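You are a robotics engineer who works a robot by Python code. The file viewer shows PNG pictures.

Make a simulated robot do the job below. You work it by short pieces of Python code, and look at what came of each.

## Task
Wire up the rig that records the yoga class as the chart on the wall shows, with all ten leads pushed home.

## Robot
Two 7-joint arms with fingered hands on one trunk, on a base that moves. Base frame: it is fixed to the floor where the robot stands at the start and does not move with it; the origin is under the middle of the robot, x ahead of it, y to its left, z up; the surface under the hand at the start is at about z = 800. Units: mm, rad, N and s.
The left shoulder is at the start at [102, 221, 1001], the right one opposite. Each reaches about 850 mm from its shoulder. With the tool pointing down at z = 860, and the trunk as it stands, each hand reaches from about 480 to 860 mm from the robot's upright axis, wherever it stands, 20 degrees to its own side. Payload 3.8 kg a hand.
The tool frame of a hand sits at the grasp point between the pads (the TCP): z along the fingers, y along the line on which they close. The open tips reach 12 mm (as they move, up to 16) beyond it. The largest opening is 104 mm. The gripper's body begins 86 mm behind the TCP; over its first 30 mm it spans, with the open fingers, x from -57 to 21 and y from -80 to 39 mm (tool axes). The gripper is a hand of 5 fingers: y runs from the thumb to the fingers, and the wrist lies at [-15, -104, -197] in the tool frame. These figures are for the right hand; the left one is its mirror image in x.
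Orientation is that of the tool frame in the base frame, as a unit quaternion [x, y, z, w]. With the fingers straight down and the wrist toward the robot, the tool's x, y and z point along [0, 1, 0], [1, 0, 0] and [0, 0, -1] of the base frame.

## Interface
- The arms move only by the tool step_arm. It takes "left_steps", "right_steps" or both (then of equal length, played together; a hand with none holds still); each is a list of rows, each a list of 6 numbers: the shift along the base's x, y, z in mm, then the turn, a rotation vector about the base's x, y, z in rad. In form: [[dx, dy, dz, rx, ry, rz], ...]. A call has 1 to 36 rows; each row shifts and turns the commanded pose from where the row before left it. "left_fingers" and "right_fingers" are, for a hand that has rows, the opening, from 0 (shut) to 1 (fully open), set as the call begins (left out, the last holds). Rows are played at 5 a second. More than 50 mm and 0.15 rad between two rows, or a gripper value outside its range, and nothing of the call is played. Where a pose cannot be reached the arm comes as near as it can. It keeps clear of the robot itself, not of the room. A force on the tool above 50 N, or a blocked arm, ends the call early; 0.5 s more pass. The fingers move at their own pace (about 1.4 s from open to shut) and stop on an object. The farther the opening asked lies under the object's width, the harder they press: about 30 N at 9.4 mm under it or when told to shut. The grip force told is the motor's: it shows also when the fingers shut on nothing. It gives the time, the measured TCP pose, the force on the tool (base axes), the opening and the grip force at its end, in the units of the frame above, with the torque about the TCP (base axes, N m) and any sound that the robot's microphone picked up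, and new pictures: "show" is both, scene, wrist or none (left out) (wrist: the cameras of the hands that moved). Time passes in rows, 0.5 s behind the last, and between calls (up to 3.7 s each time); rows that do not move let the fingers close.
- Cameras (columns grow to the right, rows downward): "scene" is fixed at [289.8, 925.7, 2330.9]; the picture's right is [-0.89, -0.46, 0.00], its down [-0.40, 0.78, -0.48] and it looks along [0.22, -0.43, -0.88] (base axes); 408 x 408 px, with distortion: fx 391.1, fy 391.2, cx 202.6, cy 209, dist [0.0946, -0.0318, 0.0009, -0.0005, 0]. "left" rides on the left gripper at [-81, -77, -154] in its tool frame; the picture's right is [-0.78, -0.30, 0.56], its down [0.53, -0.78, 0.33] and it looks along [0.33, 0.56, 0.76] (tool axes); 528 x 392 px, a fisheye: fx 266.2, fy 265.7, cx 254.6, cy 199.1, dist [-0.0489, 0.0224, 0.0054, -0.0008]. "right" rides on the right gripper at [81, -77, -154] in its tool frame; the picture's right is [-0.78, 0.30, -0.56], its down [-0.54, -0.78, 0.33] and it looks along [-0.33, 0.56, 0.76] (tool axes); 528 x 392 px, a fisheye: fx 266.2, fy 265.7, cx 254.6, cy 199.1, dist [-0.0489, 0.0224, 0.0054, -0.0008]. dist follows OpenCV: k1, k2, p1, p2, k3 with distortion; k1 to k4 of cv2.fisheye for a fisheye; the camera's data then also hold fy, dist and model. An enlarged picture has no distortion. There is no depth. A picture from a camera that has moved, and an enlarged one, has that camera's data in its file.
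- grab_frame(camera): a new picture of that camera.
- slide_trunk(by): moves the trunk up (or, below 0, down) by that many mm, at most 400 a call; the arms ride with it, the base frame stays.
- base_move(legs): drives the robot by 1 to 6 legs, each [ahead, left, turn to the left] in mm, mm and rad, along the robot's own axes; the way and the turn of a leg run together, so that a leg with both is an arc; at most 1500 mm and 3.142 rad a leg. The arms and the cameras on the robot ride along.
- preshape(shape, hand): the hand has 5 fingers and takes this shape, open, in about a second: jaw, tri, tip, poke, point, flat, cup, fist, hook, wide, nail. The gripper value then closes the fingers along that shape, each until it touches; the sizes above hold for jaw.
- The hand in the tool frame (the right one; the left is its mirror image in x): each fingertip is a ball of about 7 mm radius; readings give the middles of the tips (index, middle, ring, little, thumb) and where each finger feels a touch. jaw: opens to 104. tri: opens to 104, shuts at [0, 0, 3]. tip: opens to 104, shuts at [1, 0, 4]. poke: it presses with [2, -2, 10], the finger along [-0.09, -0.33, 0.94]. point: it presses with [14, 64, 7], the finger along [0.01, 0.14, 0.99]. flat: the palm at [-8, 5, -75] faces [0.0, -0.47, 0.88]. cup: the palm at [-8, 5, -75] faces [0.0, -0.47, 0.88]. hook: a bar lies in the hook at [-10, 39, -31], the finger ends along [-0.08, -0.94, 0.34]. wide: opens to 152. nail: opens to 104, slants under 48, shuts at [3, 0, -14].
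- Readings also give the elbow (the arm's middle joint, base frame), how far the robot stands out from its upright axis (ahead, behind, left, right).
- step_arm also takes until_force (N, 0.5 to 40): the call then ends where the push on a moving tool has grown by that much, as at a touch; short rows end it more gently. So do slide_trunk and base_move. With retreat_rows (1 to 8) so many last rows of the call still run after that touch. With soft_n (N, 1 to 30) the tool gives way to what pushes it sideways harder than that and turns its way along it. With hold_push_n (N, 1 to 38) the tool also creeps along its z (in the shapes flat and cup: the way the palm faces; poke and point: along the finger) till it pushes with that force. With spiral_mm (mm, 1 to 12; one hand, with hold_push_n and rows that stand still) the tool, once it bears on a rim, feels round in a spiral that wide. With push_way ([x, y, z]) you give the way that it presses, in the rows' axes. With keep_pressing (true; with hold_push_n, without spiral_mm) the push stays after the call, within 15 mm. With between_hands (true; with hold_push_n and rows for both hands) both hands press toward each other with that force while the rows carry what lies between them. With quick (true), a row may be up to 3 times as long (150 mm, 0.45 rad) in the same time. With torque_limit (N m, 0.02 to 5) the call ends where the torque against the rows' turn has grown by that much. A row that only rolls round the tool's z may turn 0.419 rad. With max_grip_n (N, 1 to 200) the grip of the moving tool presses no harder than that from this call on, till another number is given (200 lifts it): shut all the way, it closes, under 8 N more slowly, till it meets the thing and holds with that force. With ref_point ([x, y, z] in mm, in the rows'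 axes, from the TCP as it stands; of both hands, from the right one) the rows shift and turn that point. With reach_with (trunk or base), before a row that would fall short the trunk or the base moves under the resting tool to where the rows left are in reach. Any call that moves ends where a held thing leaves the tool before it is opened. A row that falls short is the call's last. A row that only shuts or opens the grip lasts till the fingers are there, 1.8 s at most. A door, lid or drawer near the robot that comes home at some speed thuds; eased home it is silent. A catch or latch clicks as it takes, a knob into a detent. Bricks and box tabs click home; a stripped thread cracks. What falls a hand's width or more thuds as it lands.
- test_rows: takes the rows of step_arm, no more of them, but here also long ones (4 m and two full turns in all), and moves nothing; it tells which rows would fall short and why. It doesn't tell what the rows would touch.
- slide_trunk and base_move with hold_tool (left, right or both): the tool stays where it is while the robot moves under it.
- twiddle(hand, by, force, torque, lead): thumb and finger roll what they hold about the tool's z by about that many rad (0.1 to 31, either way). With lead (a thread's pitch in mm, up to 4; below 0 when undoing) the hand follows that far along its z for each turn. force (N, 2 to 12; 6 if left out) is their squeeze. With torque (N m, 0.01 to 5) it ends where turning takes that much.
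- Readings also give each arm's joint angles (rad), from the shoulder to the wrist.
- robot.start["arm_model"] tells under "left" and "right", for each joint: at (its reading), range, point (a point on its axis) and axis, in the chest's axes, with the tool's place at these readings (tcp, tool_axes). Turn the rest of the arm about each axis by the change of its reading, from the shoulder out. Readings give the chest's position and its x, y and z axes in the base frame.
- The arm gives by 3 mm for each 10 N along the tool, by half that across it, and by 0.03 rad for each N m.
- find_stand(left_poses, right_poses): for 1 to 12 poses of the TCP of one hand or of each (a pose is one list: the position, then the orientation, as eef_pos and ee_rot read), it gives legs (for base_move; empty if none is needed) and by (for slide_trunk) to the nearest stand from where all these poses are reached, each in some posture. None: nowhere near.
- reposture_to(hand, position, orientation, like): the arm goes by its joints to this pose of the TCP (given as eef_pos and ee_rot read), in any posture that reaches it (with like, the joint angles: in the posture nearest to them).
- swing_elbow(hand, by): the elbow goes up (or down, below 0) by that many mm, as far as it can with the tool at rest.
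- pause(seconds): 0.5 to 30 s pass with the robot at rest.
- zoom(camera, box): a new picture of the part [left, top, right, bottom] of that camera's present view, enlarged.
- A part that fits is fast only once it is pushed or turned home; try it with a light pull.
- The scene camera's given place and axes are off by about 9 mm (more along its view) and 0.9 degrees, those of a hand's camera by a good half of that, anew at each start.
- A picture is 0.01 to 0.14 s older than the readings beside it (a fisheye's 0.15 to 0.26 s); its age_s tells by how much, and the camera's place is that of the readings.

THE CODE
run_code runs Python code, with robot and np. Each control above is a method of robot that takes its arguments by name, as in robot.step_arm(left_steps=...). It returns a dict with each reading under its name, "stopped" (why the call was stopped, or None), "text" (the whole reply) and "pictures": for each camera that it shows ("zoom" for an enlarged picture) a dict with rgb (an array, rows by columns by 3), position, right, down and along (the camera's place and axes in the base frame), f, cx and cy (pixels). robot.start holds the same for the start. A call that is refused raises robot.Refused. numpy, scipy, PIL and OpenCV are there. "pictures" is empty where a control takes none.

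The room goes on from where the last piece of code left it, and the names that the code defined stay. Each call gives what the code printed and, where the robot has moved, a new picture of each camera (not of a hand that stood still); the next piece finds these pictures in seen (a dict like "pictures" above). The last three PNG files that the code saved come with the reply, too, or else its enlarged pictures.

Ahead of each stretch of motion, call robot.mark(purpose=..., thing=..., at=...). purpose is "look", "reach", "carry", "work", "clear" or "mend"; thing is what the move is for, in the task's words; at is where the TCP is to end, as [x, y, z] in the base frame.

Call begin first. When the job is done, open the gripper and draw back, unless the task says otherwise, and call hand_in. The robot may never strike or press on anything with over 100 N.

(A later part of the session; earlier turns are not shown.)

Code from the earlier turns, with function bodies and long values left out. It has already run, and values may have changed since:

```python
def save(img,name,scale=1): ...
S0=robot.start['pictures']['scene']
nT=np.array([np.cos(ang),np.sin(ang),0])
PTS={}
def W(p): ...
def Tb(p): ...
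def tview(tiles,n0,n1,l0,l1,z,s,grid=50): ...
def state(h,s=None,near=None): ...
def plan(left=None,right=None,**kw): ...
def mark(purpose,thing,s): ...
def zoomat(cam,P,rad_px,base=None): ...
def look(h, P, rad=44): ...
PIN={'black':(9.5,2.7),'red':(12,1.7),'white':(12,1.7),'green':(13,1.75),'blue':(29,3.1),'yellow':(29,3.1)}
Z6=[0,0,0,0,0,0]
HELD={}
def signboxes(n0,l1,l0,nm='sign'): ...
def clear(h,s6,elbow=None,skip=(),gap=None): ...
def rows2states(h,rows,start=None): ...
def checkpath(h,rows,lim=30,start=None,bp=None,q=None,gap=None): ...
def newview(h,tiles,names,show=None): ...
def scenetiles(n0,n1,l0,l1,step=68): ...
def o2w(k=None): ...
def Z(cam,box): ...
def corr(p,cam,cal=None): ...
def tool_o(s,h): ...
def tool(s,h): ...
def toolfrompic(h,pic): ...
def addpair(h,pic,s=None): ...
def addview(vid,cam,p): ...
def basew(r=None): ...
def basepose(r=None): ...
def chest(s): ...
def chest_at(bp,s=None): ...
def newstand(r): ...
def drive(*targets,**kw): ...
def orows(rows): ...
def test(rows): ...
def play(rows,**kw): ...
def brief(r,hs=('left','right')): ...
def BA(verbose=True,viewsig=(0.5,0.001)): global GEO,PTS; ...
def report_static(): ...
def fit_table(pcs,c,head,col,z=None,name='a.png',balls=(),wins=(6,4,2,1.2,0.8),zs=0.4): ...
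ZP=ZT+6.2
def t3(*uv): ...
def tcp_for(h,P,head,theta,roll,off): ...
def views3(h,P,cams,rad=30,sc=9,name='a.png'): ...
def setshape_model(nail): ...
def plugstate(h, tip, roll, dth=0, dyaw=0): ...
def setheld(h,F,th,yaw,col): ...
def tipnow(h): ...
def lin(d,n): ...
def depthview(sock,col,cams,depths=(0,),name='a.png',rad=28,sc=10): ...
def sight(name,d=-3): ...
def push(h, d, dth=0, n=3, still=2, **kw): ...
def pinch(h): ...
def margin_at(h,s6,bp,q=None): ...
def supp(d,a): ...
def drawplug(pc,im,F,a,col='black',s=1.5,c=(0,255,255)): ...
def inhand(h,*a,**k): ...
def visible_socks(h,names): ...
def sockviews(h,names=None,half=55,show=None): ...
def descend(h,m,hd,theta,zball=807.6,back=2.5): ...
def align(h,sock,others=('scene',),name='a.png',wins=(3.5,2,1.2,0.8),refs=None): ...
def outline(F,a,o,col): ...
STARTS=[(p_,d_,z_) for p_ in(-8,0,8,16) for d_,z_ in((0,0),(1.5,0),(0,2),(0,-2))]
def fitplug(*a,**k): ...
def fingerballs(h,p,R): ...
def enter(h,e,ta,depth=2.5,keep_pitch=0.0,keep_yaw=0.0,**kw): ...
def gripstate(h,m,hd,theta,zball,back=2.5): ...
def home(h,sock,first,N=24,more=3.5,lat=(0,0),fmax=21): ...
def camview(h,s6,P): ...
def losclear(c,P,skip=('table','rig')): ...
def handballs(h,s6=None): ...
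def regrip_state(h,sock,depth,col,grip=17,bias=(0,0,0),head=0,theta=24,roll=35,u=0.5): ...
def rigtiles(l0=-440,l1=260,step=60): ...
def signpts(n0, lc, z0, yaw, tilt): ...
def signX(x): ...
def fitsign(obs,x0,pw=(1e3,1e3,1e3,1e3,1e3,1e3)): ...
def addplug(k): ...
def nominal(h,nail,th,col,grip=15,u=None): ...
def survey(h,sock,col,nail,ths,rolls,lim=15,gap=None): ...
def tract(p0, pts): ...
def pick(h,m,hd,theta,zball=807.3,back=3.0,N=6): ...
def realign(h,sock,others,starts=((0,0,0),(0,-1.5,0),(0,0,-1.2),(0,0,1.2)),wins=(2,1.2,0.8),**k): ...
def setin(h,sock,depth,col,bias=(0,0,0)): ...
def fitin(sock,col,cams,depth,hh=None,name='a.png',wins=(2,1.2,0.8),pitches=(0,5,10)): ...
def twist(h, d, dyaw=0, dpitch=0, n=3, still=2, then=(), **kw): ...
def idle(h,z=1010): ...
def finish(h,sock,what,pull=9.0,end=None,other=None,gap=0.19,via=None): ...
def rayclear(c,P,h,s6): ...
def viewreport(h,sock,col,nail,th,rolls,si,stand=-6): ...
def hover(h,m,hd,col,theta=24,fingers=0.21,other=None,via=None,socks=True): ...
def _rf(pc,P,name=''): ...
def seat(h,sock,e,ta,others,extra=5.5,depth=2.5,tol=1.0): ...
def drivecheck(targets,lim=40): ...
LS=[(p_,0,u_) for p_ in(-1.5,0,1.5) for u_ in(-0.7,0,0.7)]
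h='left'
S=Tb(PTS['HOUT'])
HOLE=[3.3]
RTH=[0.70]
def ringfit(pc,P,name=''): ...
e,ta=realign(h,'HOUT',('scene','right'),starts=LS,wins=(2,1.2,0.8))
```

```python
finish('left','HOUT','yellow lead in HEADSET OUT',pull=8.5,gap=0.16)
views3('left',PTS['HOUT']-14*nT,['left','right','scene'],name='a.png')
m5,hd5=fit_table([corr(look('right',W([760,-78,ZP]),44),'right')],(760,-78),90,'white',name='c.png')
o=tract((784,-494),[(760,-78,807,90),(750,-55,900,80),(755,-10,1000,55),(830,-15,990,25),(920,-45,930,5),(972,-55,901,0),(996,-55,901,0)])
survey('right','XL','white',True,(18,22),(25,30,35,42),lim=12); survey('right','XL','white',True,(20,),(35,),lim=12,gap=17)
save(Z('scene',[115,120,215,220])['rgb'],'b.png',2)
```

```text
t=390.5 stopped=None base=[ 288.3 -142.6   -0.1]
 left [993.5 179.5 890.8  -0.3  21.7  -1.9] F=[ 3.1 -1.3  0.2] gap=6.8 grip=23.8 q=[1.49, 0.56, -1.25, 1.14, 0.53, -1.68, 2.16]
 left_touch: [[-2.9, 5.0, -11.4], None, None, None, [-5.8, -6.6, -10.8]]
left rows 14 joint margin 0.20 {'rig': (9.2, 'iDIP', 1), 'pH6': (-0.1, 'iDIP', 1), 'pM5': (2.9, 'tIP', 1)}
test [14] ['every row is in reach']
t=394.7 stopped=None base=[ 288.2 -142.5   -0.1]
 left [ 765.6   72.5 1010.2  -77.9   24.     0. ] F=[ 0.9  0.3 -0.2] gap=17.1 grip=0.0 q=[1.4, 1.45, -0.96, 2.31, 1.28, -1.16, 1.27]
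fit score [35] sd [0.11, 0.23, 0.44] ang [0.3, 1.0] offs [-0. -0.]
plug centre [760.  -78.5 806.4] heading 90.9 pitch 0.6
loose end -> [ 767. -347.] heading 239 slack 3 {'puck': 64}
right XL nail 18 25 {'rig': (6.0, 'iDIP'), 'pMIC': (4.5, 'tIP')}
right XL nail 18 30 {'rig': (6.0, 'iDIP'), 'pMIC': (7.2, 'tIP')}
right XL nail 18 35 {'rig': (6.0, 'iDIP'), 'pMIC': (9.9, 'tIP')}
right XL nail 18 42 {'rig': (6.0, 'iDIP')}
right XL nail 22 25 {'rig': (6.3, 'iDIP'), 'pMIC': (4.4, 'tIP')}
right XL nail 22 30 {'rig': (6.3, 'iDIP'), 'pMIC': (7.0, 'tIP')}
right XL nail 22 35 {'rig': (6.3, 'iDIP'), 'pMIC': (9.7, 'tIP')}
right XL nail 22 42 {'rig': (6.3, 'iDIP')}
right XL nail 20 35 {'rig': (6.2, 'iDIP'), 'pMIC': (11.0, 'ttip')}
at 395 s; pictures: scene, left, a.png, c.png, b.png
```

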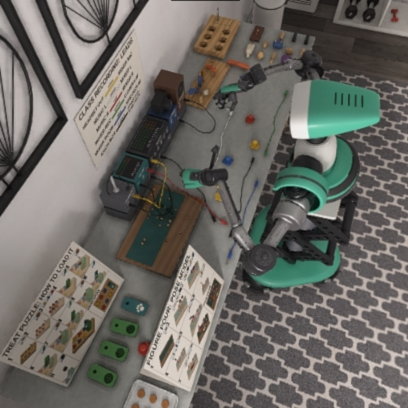

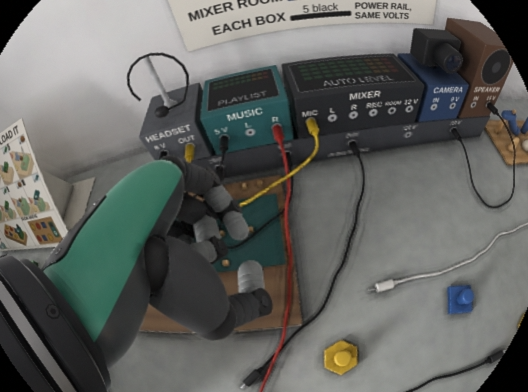

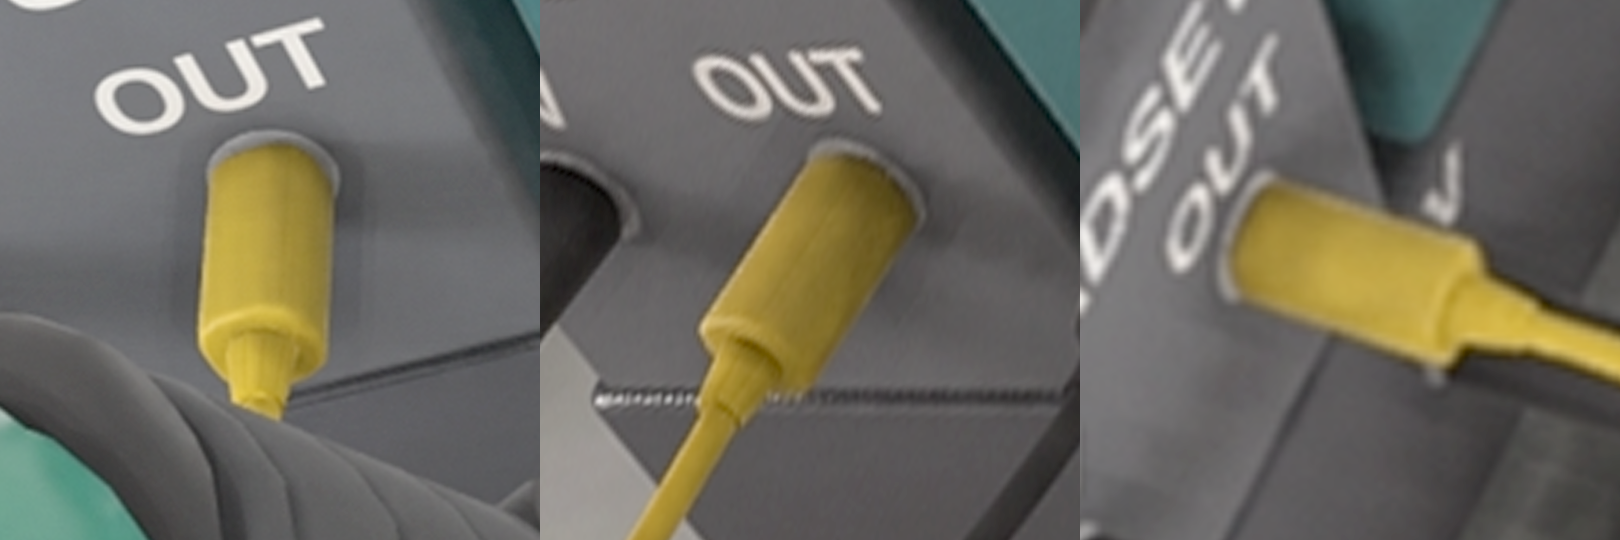

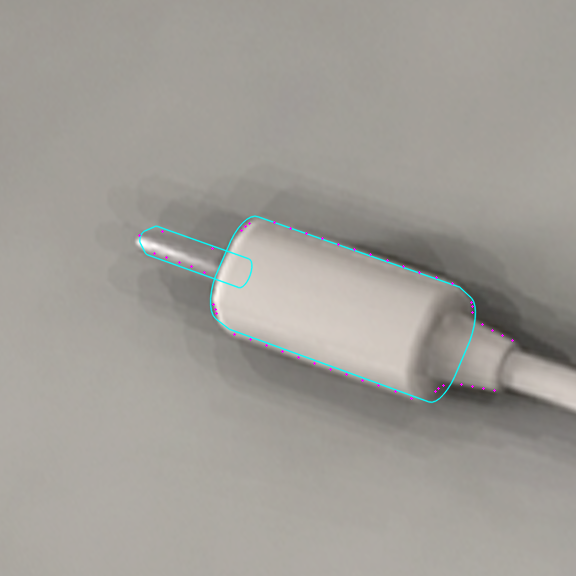

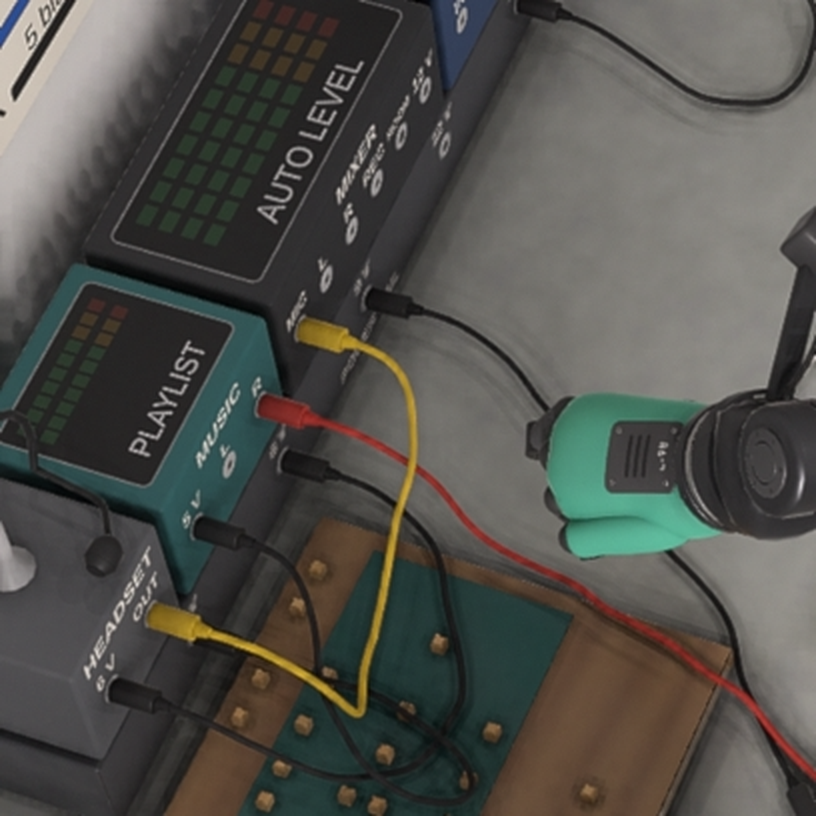

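```python
import inspect, types
names=[k for k,v in list(globals().items()) if isinstance(v,types.FunctionType) and getattr(v,'__globals__',None) is globals()]
print(names)
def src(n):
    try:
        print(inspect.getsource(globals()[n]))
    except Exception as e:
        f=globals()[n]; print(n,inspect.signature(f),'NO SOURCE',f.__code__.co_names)
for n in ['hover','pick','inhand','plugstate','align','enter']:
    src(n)
```

```text
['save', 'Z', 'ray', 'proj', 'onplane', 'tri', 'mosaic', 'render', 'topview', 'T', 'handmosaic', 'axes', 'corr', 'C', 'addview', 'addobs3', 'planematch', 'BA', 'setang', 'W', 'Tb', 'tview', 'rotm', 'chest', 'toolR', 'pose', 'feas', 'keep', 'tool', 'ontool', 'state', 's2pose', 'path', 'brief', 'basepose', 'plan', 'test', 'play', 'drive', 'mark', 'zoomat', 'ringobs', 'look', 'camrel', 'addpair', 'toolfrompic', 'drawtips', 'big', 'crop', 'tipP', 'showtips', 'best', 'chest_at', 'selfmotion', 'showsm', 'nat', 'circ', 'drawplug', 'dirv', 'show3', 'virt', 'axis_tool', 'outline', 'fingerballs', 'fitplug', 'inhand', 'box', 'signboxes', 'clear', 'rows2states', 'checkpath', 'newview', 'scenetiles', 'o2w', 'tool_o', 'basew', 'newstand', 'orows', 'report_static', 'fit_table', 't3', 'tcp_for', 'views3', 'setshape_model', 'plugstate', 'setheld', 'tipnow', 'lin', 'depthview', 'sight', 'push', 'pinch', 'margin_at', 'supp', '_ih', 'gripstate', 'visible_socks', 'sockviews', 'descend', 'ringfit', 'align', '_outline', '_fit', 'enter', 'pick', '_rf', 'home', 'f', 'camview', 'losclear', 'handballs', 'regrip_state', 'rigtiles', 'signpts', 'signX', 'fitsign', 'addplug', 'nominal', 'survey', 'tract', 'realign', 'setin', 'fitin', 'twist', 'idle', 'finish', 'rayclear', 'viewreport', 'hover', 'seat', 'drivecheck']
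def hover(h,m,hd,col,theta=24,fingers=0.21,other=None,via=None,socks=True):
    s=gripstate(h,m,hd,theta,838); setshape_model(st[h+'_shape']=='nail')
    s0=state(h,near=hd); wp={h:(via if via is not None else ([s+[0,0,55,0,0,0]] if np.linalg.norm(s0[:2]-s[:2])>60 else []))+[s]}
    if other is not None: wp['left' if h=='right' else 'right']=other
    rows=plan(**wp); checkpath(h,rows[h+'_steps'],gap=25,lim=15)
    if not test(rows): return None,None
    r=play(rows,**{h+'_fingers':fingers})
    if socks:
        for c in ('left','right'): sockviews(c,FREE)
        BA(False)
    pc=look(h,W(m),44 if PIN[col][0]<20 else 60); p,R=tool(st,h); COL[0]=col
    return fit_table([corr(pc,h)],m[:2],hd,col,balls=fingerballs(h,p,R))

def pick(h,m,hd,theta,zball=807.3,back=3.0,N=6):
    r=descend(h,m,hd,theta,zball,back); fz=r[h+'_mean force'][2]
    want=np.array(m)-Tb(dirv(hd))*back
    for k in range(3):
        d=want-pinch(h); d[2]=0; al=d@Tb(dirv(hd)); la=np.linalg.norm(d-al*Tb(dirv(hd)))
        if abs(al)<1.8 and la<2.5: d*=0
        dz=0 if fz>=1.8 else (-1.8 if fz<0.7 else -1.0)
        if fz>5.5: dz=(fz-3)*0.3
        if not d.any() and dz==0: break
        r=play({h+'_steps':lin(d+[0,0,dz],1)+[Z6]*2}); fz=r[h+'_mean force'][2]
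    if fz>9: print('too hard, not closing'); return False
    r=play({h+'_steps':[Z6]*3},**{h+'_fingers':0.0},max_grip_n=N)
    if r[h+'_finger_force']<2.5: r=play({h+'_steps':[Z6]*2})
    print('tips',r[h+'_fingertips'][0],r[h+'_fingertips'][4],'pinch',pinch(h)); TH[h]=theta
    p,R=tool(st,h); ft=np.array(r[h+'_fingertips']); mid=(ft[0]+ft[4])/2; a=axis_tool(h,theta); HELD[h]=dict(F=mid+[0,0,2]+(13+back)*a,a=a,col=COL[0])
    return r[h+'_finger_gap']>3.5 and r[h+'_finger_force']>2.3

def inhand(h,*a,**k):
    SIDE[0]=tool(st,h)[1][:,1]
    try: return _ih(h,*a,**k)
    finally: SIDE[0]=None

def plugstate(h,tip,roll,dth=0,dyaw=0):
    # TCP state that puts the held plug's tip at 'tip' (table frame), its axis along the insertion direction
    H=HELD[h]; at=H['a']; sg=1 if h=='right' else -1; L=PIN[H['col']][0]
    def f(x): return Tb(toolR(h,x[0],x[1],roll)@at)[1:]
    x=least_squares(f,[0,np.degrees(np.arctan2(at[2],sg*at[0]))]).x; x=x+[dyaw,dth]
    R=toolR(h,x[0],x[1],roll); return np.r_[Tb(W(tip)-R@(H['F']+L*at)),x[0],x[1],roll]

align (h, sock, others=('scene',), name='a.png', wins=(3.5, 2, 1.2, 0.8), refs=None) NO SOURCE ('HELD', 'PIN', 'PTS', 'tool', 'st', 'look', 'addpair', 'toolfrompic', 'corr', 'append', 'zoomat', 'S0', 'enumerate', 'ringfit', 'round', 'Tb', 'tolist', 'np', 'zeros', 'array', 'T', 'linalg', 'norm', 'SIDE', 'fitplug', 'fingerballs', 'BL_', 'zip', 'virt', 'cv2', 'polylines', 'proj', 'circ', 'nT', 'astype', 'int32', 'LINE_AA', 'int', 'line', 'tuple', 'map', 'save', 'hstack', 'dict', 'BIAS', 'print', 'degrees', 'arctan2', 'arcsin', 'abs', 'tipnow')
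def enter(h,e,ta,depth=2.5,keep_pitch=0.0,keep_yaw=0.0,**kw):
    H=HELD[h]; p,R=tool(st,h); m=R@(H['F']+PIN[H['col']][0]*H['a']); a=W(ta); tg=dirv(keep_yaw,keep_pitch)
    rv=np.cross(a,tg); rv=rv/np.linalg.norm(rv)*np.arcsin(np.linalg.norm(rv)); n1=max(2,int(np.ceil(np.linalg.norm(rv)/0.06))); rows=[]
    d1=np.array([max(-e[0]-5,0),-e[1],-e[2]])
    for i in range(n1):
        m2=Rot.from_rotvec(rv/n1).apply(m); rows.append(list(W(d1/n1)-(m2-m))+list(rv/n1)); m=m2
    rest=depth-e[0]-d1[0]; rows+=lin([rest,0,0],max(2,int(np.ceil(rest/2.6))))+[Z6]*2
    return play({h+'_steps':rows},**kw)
at 395 s; pictures: none, as the robot has not moved
```

```python
tiles=scenetiles(490,1030,-800,350)
im=tview(tiles,490,1030,-800,350,803,1.3)
save(im,'a.png')
print(basepose(), state('left'),state('right'))
```

```text
[ 288.2 -142.5   -0.1] [ 765.6   72.5 1010.2  -77.9   24.     0. ] [ 767.1 -296.6 1030.2   77.8   24.     0.2]
at 395 s; pictures: a.png
```

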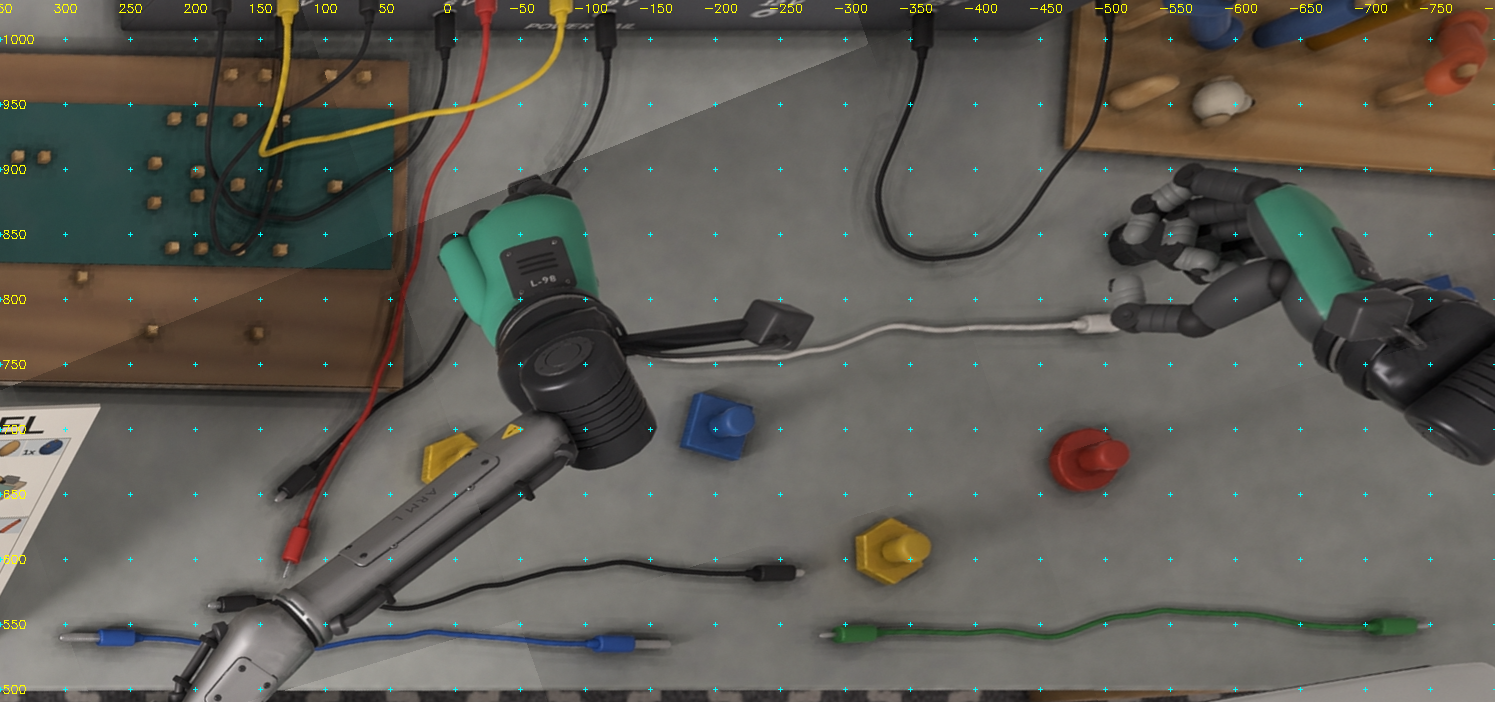

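```python
print(drivecheck([(290,50)]))
setshape_model(True)
bp=np.array([290,50,0.])
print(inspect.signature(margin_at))
s=gripstate('right',m5,hd5,24,807.3); print(s, margin_at('right',s,bp), {k:v for k,v in clear('right',s,gap=25).items() if v[0]<30})
survey('right','XL','white',True,[24],[25,35,45])
H0=HELD.get('right'); HELD['right']=nominal('right',True,24,'white')
s2=plugstate('right',Tb(PTS['XL'])+[-6,0,0],35); print(s2,margin_at('right',s2,bp))
HELD['right']=H0
si=np.array([770,265,1010,-78,24,0.])
viewreport('right','XL','white',True,24,[25,35,45],si)
print(PIN,HOLE,RTH,STARTS)
```

```text
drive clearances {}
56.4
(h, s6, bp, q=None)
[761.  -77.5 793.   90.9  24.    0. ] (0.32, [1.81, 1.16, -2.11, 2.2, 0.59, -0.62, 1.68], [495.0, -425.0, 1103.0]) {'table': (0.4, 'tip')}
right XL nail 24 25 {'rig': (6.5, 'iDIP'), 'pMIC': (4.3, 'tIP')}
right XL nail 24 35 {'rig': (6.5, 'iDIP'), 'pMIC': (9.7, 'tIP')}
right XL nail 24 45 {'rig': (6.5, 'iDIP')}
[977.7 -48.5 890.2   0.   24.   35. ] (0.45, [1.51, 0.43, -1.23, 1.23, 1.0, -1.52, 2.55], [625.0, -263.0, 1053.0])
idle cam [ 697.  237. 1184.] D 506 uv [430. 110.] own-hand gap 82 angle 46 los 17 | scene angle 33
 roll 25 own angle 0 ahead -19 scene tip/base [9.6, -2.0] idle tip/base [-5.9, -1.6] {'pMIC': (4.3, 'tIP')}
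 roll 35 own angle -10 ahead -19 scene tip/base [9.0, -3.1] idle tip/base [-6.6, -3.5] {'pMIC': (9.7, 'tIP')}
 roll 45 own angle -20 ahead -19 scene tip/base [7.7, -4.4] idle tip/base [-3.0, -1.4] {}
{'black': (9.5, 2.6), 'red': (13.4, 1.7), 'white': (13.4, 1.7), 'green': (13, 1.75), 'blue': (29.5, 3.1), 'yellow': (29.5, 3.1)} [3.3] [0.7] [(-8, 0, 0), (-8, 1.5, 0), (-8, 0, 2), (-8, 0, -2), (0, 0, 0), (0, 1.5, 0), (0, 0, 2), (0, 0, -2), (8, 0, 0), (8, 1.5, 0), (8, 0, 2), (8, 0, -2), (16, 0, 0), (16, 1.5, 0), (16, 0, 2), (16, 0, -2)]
at 395 s; pictures: none, as the robot has not moved
```

```python
HOLE[0]=2.2; RTH[0]=0.6
mark('reach','white lead, first plug',gripstate('right',m5,hd5,24,807.3))
r=drive((290,50))
print(basepose())
pc=corr(zoomat('scene',W(m5),30,S0),'scene')
m,hd=fit_table([pc],m5[:2],hd5,'white')
```

```text
t=397.0 stopped=None base=[288.7  47.2  -0. ]
 left [ 768.   261.4 1008.9  -77.9   23.9    0. ] F=[-0.1 -0.4  0.7] gap=17.1 grip=0.1 q=[1.4, 1.44, -0.96, 2.31, 1.28, -1.16, 1.27]
 right [ 769.4 -108.  1029.1   77.8   24.     0.2] F=[-0.1 -0.7  0.3] gap=20.3 grip=0.0 q=[1.37, 1.18, -0.85, 2.31, 1.18, -1.39, 1.4]
[288.7  47.2  -0. ]
fit score [37] sd [0.16, 0.27, 0.44] ang [0.3, 0.8] offs [ 0. -0.]
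plug centre [758.5 -78.9 806.3] heading 91.3 pitch -0.9
at 397 s; pictures: scene, right, left, a.png
```

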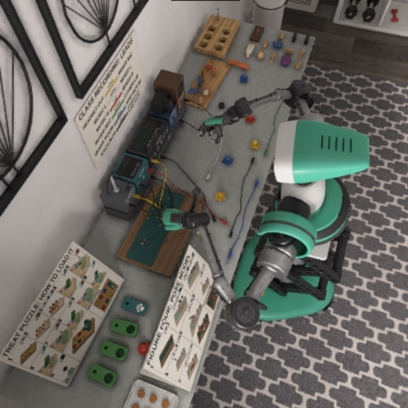

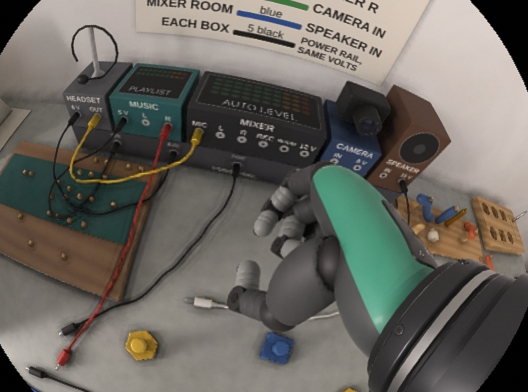

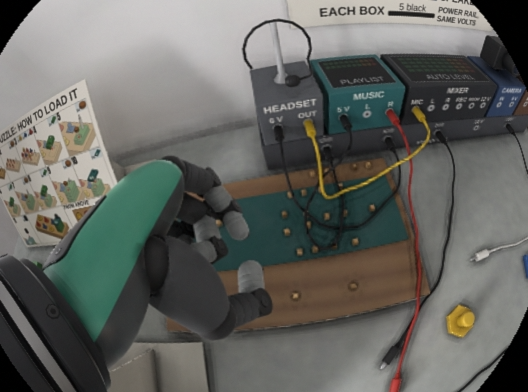

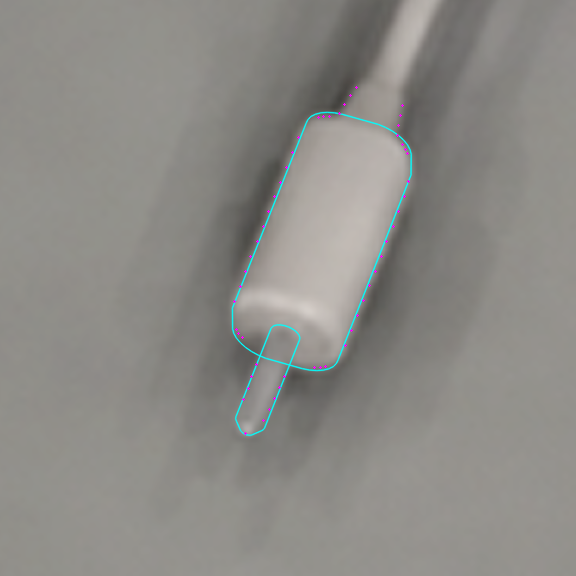

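```python
m2,hd2=hover('right',m,hd,'white')
print(m2,hd2)
```

```text
right rows 7 joint margin 0.17 {}
test [7] ['every row is in reach']
t=398.8 stopped=None base=[288.7  47.1  -0. ]
 right [757.6 -77.5 831.   91.1  24.1  -0. ] F=[ 1.6 -0.1 -0.5] gap=21.9 grip=0.1 q=[0.98, 1.2, -1.12, 2.25, 0.76, -0.87, 1.29]
L31 {'ML': [-0.9, -2.0], 'XL': [-1.8, -2.0], 'XR': [-2.0, -2.1], 'REC': [-1.8, -2.1], 'ROOM': [-2.2, -1.9], 'X12': [-2.4, -1.9], 'CIN': [-2.9, -1.9], 'C9': [-3.4, -2.0], 'P12': [-2.4, -2.2]}
R32 {'XL': [1.2, -0.9], 'XR': [1.2, -0.9], 'REC': [1.2, -0.9], 'ROOM': [1.3, -0.7], 'X12': [1.1, -0.6], 'CIN': [1.6, -0.6], 'C9': [1.9, -0.6], 'SIN': [2.6, -0.8], 'P12': [2.1, -0.4]}
GEO [ 133.3 1165.5 1008.8  901.3  835.3] cost 161.1 stands [[1.2, 0.9, -0.8], [1.3, 1.6, -2.1]] +- [1.2 1.7 2.4] last views {'L31': [-0.0, -0.5, 0.2, 0.1, -1.1, -1.7], 'R32': [-0.1, -0.1, -0.9, -0.7, 1.5, 0.9]}
fit score [36] sd [0.18, 0.1, 0.44] ang [0.4, 0.9] offs [ 0. -0.]
plug centre [759.8 -78.9 806.5] heading 91.5 pitch -0.2
[759.8 -78.9 806.5] 91.47932330465386
at 399 s; pictures: scene, right, left, a.png
```

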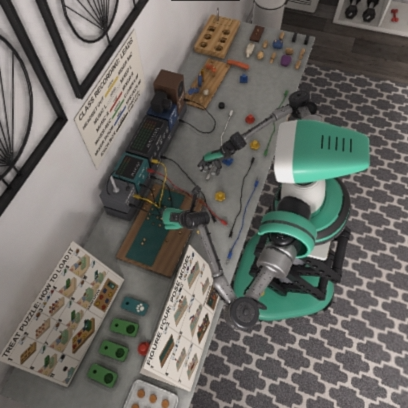

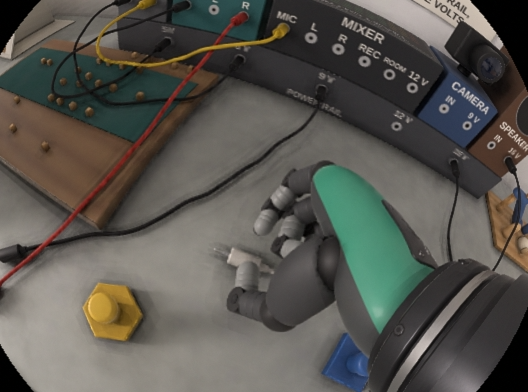

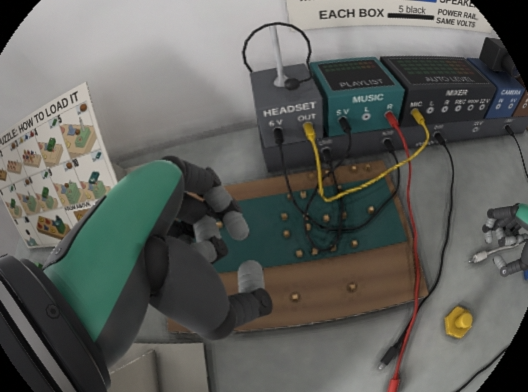

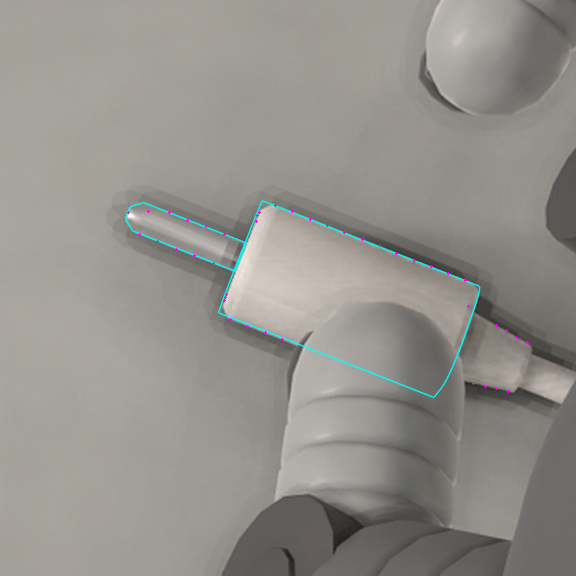

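```python
ok=pick('right',m2,hd2,24,N=9,back=3.5); print(ok)
if ok: print(inhand('right','white',('scene',)))
```

```text
t=400.3 stopped=None base=[289.6  48.4  -0.2]
 right [762.2 -78.7 793.3  91.6  24.1  -0.3] F=[-1.  -0.6  7.4] gap=22.3 grip=0.0 q=[0.92, 1.16, -1.15, 2.17, 0.68, -0.79, 1.28]
 right_touch: [[-3.1, 21.3, -7.6], None, None, None, [-1.6, -20.9, -8.8]]
pinch [762.1 -81.9 808.3] want [759.8 -78.9 806.5]
t=401.2 stopped=None base=[289.6  48.4  -0.2]
 right [761.9 -78.7 794.6  91.6  24.1  -0.3] F=[ 0.3 -0.2  6.4] gap=21.2 grip=0.1 q=[0.92, 1.16, -1.15, 2.18, 0.68, -0.79, 1.28]
 right_touch: [[-3.3, 16.5, -8.5], None, None, None, [-2.6, -21.4, -7.6]]
t=401.9 stopped=None base=[289.6  48.4  -0.2]
 right [762.1 -78.7 794.5  91.5  24.1  -0.4] F=[0.9 0.5 5.6] gap=21.9 grip=0.0 q=[0.92, 1.16, -1.15, 2.18, 0.68, -0.79, 1.28]
 right_touch: [[-3.1, 17.2, -7.6], None, None, None, [-2.0, -21.2, -7.1]]
t=402.7 stopped=None base=[289.6  48.4  -0.2]
 right [762.4 -78.4 794.9  91.5  24.1  -0.2] F=[0.7 0.5 4.3] gap=23.7 grip=0.1 q=[0.92, 1.16, -1.15, 2.18, 0.69, -0.8, 1.28]
 right_touch: [None, None, None, None, [-2.6, -21.6, -6.9]]
t=404.2 stopped=None base=[289.6  48.4  -0.2]
 right [761.2 -79.4 792.5  91.6  24.1  -0.3] F=[-0.2  0.2  2.6] gap=9.4 grip=4.8 q=[0.92, 1.16, -1.15, 2.18, 0.68, -0.79, 1.28]
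 right_touch: [[1.6, 8.8, -11.6], None, None, None, [2.9, -7.8, -14.6]]
tips [3.4, 11.4, -14.1] [3.1, -14.0, -15.6] pinch [759.9 -82.5 807.4]
True
fit score [54, 54, 54, 54] sd [0.33, 0.12, 0.76] ang [0.3, 0.9] offs [0.  0.  0.8 2.1]
t 404.2 front in tool [18.4 -2.1 -7.5] theta 26.4 yaw 0.1 grip from front 16.9 axis off pinch [ 0.1 -0.9 -0.1] tip [759.  -53.1 808.2] axis [-0.025, 0.999, -0.042]
[{'position': array([689.8,  18.6, 976.5]), 'right': array([ 0.4, -0.9,  0.2]), 'down': array([-0.7, -0.5, -0.5]), 'along': array([ 0.5,  0.1, -0.8]), 'f': 1310.7, 'cx': 305.2, 'cy': 20.2, 'age_s': 0.217, 'rgb': array([[[120, 117, 110],
        [122, 118, 111],
        [121, 118, 111],
        ...,
        [ 49,  46,  46],
        [ 49,  46,  47],
        [ 48,  45,  45]],

       [[120, 116, 110],
        [120, 116, 110],
        [121, 117, 111],
        ...,
        [ 50,  48,  47],
        [ 50,  47,  46],
        [ 49,  46,  45]],

       [[118, 116, 109],
        [119, 116, 110],
        [119, 116, 110],
        ...,
        [ 50,  47,  47],
        [ 48,  45,  45],
        [ 49,  46,  46]],

       ...,

       [[115, 112, 106],
        [112, 110, 104],
        [113, 111, 104],
        ...,
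        [ 60,  58,  57],
        [ 60,  58,  57],
        [ 60,  58,  58]],

       [[114, 111, 105],
        [113, 111, 104],
        [112, 110, 102],
        ...,
        [ 61,  58,  57],
        [ 61,  58,  57],
        [ 60,  58,  58]],

       [[116, 113, 107],
        [114, 112, 105],
        [114, 112, 104],
        ...,
        [ 61,  59,  57],
        [ 61,  59,  58],
        [ 60,  58,  57]]], shape=(528, 528, 3), dtype=uint8), 'stand': 18, 'raw': {'position': array([686.5,  20.1, 968.2]), 'right': array([ 0.4, -0.9,  0.2]), 'down': array([-0.7, -0.5, -0.5]), 'along': array([ 0.5,  0.1, -0.8]), 'f': 1310.7, 'cx': 305.2, 'cy': 20.2, 'age_s': 0.217, 'rgb': array([[[120, 117, 110],
        [122, 118, 111],
        [121, 118, 111],
        ...,
        [ 49,  46,  46],
        [ 49,  46,  47],
        [ 48,  45,  45]],

       [[120, 116, 110],
        [120, 116, 110],
        [121, 117, 111],
        ...,
        [ 50,  48,  47],
        [ 50,  47,  46],
        [ 49,  46,  45]],

       [[118, 116, 109],
        [119, 116, 110],
        [119, 116, 110],
        ...,
        [ 50,  47,  47],
        [ 48,  45,  45],
        [ 49,  46,  46]],

       ...,

       [[115, 112, 106],
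        [112, 110, 104],
        [113, 111, 104],
        ...,
        [ 60,  58,  57],
        [ 60,  58,  57],
        [ 60,  58,  58]],

       [[114, 111, 105],
        [113, 111, 104],
        [112, 110, 102],
        ...,
        [ 61,  58,  57],
        [ 61,  58,  57],
        [ 60,  58,  58]],

       [[116, 113, 107],
        [114, 112, 105],
        [114, 112, 104],
        ...,
        [ 61,  59,  57],
        [ 61,  59,  58],
        [ 60,  58,  57]]], shape=(528, 528, 3), dtype=uint8), 'stand': 18}, 'cam': 'right'}, {'position': array([ 283.8,  933. , 2344.5]), 'right': array([-0.9, -0.5, -0. ]), 'down': array([-0.4,  0.8, -0.5]), 'along': array([ 0.2, -0.4, -0.9]), 'f': 2346.6, 'cx': 177.5, 'cy': 395.5, 'age_s': 0.121, 'rgb': array([[[82, 81, 76],
        [81, 80, 76],
        [80, 79, 76],
        ...,
        [42, 40, 40],
        [43, 41, 41],
        [42, 40, 41]],

       [[81, 80, 76],
        [80, 80, 76],
        [80, 79, 76],
        ...,
        [35, 33, 33],
        [22, 21, 21],
        [15, 14, 15]],

       [[81, 81, 77],
        [80, 80, 76],
        [81, 80, 76],
        ...,
        [16, 14, 14],
        [18, 16, 17],
        [26, 24, 25]],

       ...,

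       [[50, 95, 78],
        [51, 96, 79],
        [51, 95, 78],
        ...,
        [35, 34, 34],
        [72, 70, 69],
        [96, 94, 91]],

       [[50, 97, 79],
        [50, 97, 79],
        [51, 96, 79],
        ...,
        [46, 45, 44],
        [83, 82, 80],
        [96, 95, 92]],

       [[49, 96, 79],
        [52, 99, 81],
        [50, 97, 79],
        ...,
        [60, 59, 57],
        [97, 95, 92],
        [98, 97, 94]]], shape=(408, 408, 3), dtype=uint8), 'stand': 18, 'raw': {'position': array([ 289.8,  925.7, 2330.9]), 'right': array([-0.9, -0.5,  0. ]), 'down': array([-0.4,  0.8, -0.5]), 'along': array([ 0.2, -0.4, -0.9]), 'f': 2346.6, 'cx': 177.5, 'cy': 395.5, 'age_s': 0.121, 'rgb': array([[[82, 81, 76],
        [81, 80, 76],
        [80, 79, 76],
        ...,
        [42, 40, 40],
        [43, 41, 41],
        [42, 40, 41]],

       [[81, 80, 76],
        [80, 80, 76],
        [80, 79, 76],
        ...,
        [35, 33, 33],
        [22, 21, 21],
        [15, 14, 15]],

       [[81, 81, 77],
        [80, 80, 76],
        [81, 80, 76],
        ...,
        [16, 14, 14],
        [18, 16, 17],
        [26, 24, 25]],

       ...,

       [[50, 95, 78],
        [51, 96, 79],
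        [51, 95, 78],
        ...,
        [35, 34, 34],
        [72, 70, 69],
        [96, 94, 91]],

       [[50, 97, 79],
        [50, 97, 79],
        [51, 96, 79],
        ...,
        [46, 45, 44],
        [83, 82, 80],
        [96, 95, 92]],

       [[49, 96, 79],
        [52, 99, 81],
        [50, 97, 79],
        ...,
        [60, 59, 57],
        [97, 95, 92],
        [98, 97, 94]]], shape=(408, 408, 3), dtype=uint8), 'stand': 18}, 'cam': 'scene'}]
at 404 s; pictures: scene, right, a.png
```

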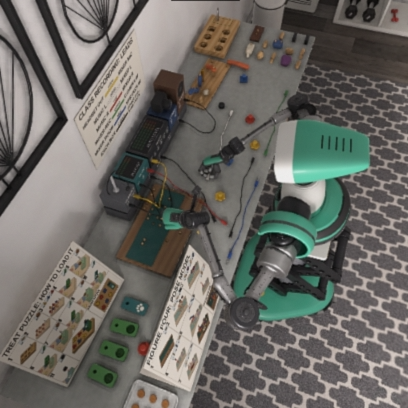

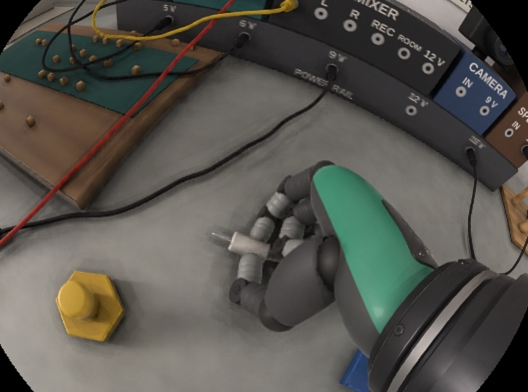

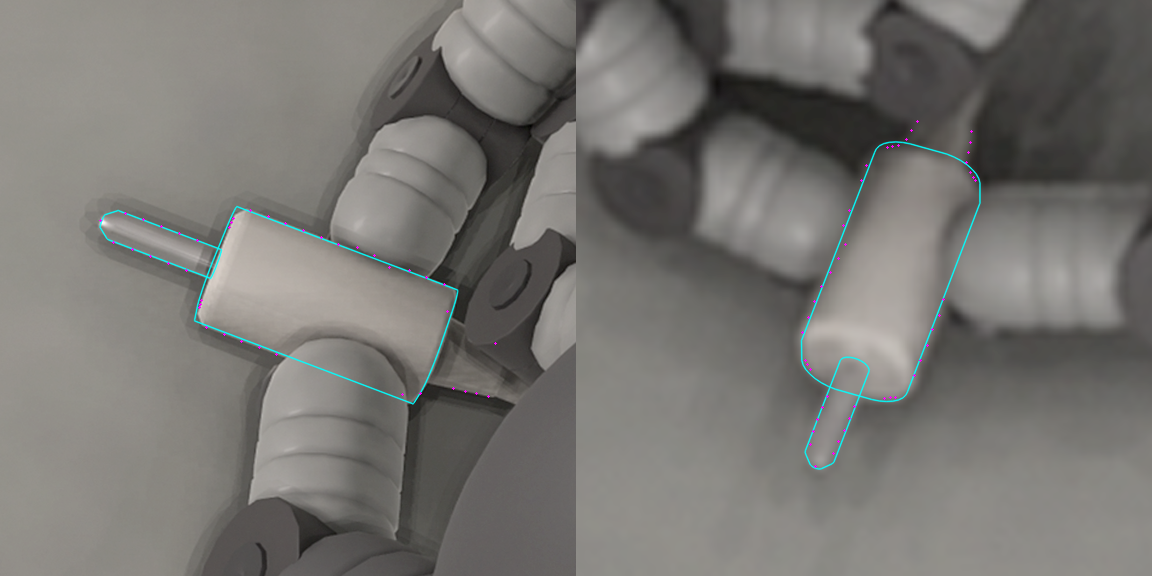

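```python
h='right'; S=Tb(PTS['XL'])
s1=plugstate(h,S+[-11,0,0],35); print(s1)
s0=state(h,near=90)
wps=[s0+[0,0,25,0,0,0],[752,-55,890,80,25,2],[757,-12,985,55,25,10],[830,-15,980,25,26,22],[920,-42,920,5,26,32],s1]
tract((782,-495),[(760,-79,806,91),(750,-55,903,80),(755,-12,998,55),(830,-15,993,25),(920,-45,933,5),(990,-55,901,0)])
rows=plan(right=wps); rows['right_steps']+=[Z6]*2
checkpath(h,rows['right_steps'],lim=20)
if test(rows):
    mark('carry','white lead to mixer L',s1)
    r=play(rows)
    e,ta=align(h,'XL',('scene','left'))
```

```text
[971.2 -48.4 887.8   0.1  26.5  35. ]
loose end -> [ 766. -345.] heading 240 slack 7 {'puck': 65}
right rows 19 joint margin 0.10 {'table': (12.6, 'ttip', 1), 'pMIC': (8.6, 'tIP', 17)}
test [19] ['every row is in reach']
t=408.4 stopped=None base=[289.6  48.4  -0.2]
 right [972.5 -47.9 885.6  -0.   26.2  35.3] F=[ 0.4 -0.1  0.1] gap=6.9 grip=3.3 q=[1.44, 0.43, -1.16, 1.3, 0.91, -1.54, 2.6]
 right_touch: [[4.7, 5.0, -13.1], None, None, None, [3.2, -8.4, -14.0]]
fit score [61, 60, 60, 60] sd [0.11, 0.11, 0.25] ang [0.2, 0.5] offs [-0.1  0.   0.  -0.1  0.1  0.3]
rings [('right', 0.8, [0.3, -0.4, -0.0]), ('scene', 0.96, [-1.5, -0.6, -0.3]), ('left', 0.96, [0.6, 0.2, 0.5])]
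tip - socket [-8.8  1.3 -2. ] yaw -0.1 pitch 5.0 | theta in hand 22.2 grip from front 17.3 off pinch [-1.2  0.4  2.9] | by readings [-9.   2.1 -3. ]
at 408 s; pictures: scene, right, a.png
```

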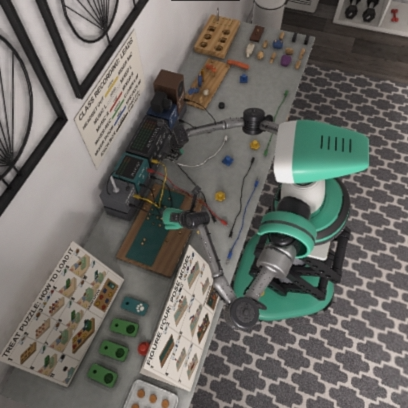

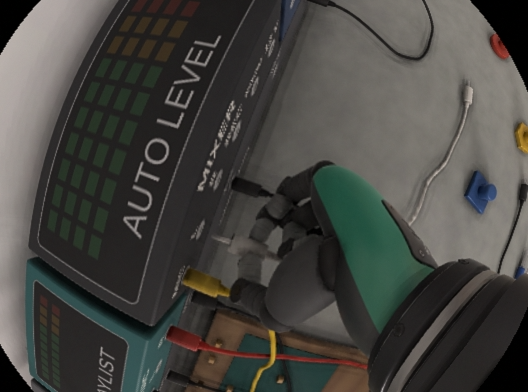

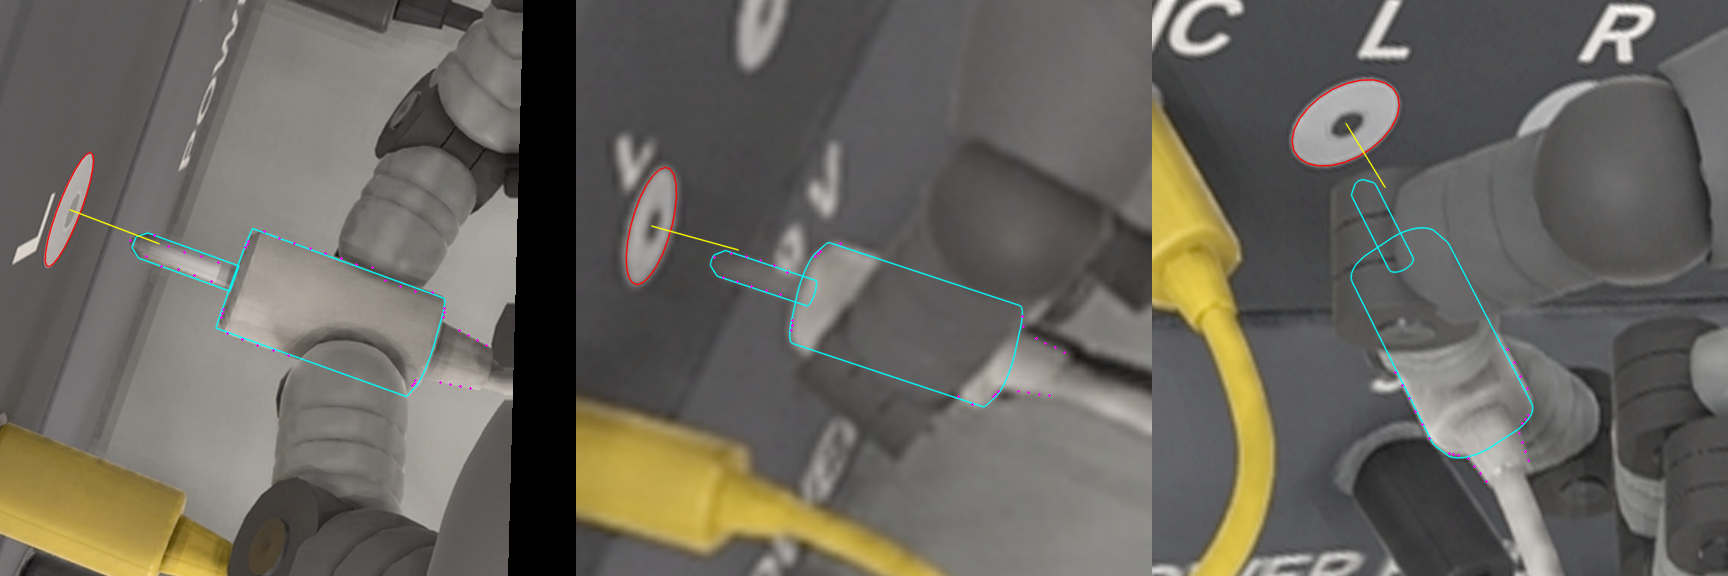

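```python
mark('work','white plug into mixer L',s1+[24,0,0,0,0,0])
r=enter(h,e,ta,-3.5,keep_pitch=0.5)
e,ta=realign(h,'XL',('scene','left'))
```

```text
t=409.7 stopped=None base=[289.6  48.4  -0.2]
 right [976.  -49.8 892.4  -3.2  20.8  35.2] F=[ 0.1  0.1 -0.3] gap=6.9 grip=4.2 q=[1.48, 0.37, -1.15, 1.18, 0.96, -1.59, 2.52]
 right_touch: [[3.7, 5.3, -12.8], None, None, None, [3.0, -7.3, -14.5]]
fit score [59, 58, 58, 58] sd [0.11, 0.11, 0.24] ang [0.2, 0.4] offs [-0.1  0.   0.1  0.1  0.3  0.3]
rings [('right', 0.79, [0.3, 0.6, 0.1]), ('scene', 0.94, [-1.4, -0.4, -0.3]), ('left', 0.62, [0.8, 0.5, 0.4])]
tip - socket [-3.5 -0.9  1.7] yaw -0.6 pitch 1.1 | theta in hand 21.3 grip from front 17.5 off pinch [-1.2  0.4  3.1] | by readings [-4.5 -0.1  1.8]
at 410 s; pictures: scene, right, a.png
```

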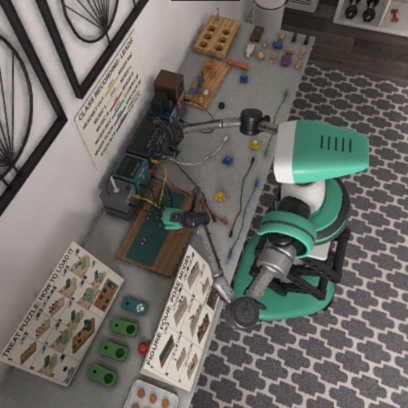

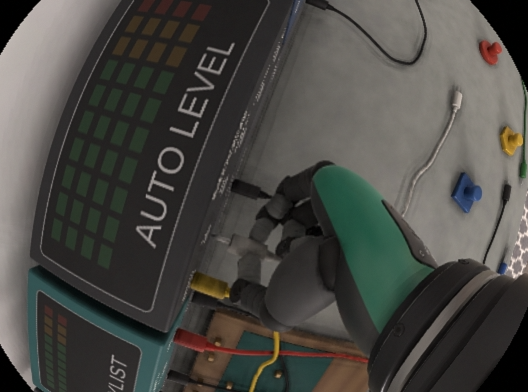

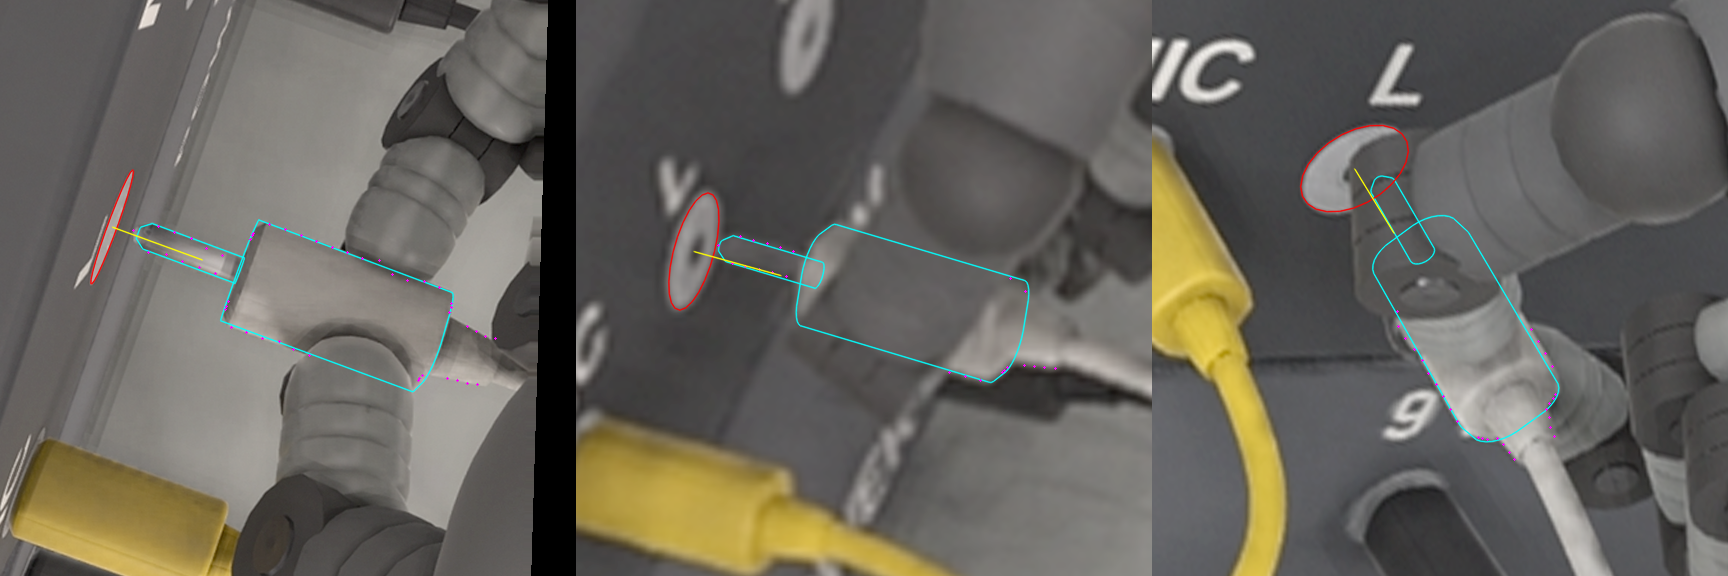

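```python
r=enter(h,e,ta,-1.2,keep_pitch=1.0,keep_yaw=-0.5)
e,ta=realign(h,'XL',('scene','left'))
```

```text
t=411.0 stopped=None base=[289.6  48.4  -0.2]
 right [978.6 -48.  891.4  -3.2  20.8  35.2] F=[-0.3  0.2 -0.3] gap=6.9 grip=3.9 q=[1.48, 0.36, -1.15, 1.16, 0.96, -1.58, 2.52]
 right_touch: [[4.0, 4.8, -12.4], None, None, None, [2.8, -7.5, -13.9]]
fit score [58, 58, 58, 57] sd [0.11, 0.11, 0.25] ang [0.2, 0.5] offs [-0.1  0.   0.1  0.1  0.3  0.3]
rings [('right', 0.75, [-1.4, 0.2, -0.1]), ('scene', 0.89, [-1.4, -0.4, -0.3]), ('left', 0.61, [0.8, 0.5, 0.4])]
tip - socket [-2.   1.2  0.2] yaw -0.5 pitch -0.0 | theta in hand 22.3 grip from front 17.4 off pinch [-1.5  0.8  3.8] | by readings [-2.   2.  -0.7]
at 411 s; pictures: scene, a.png
```

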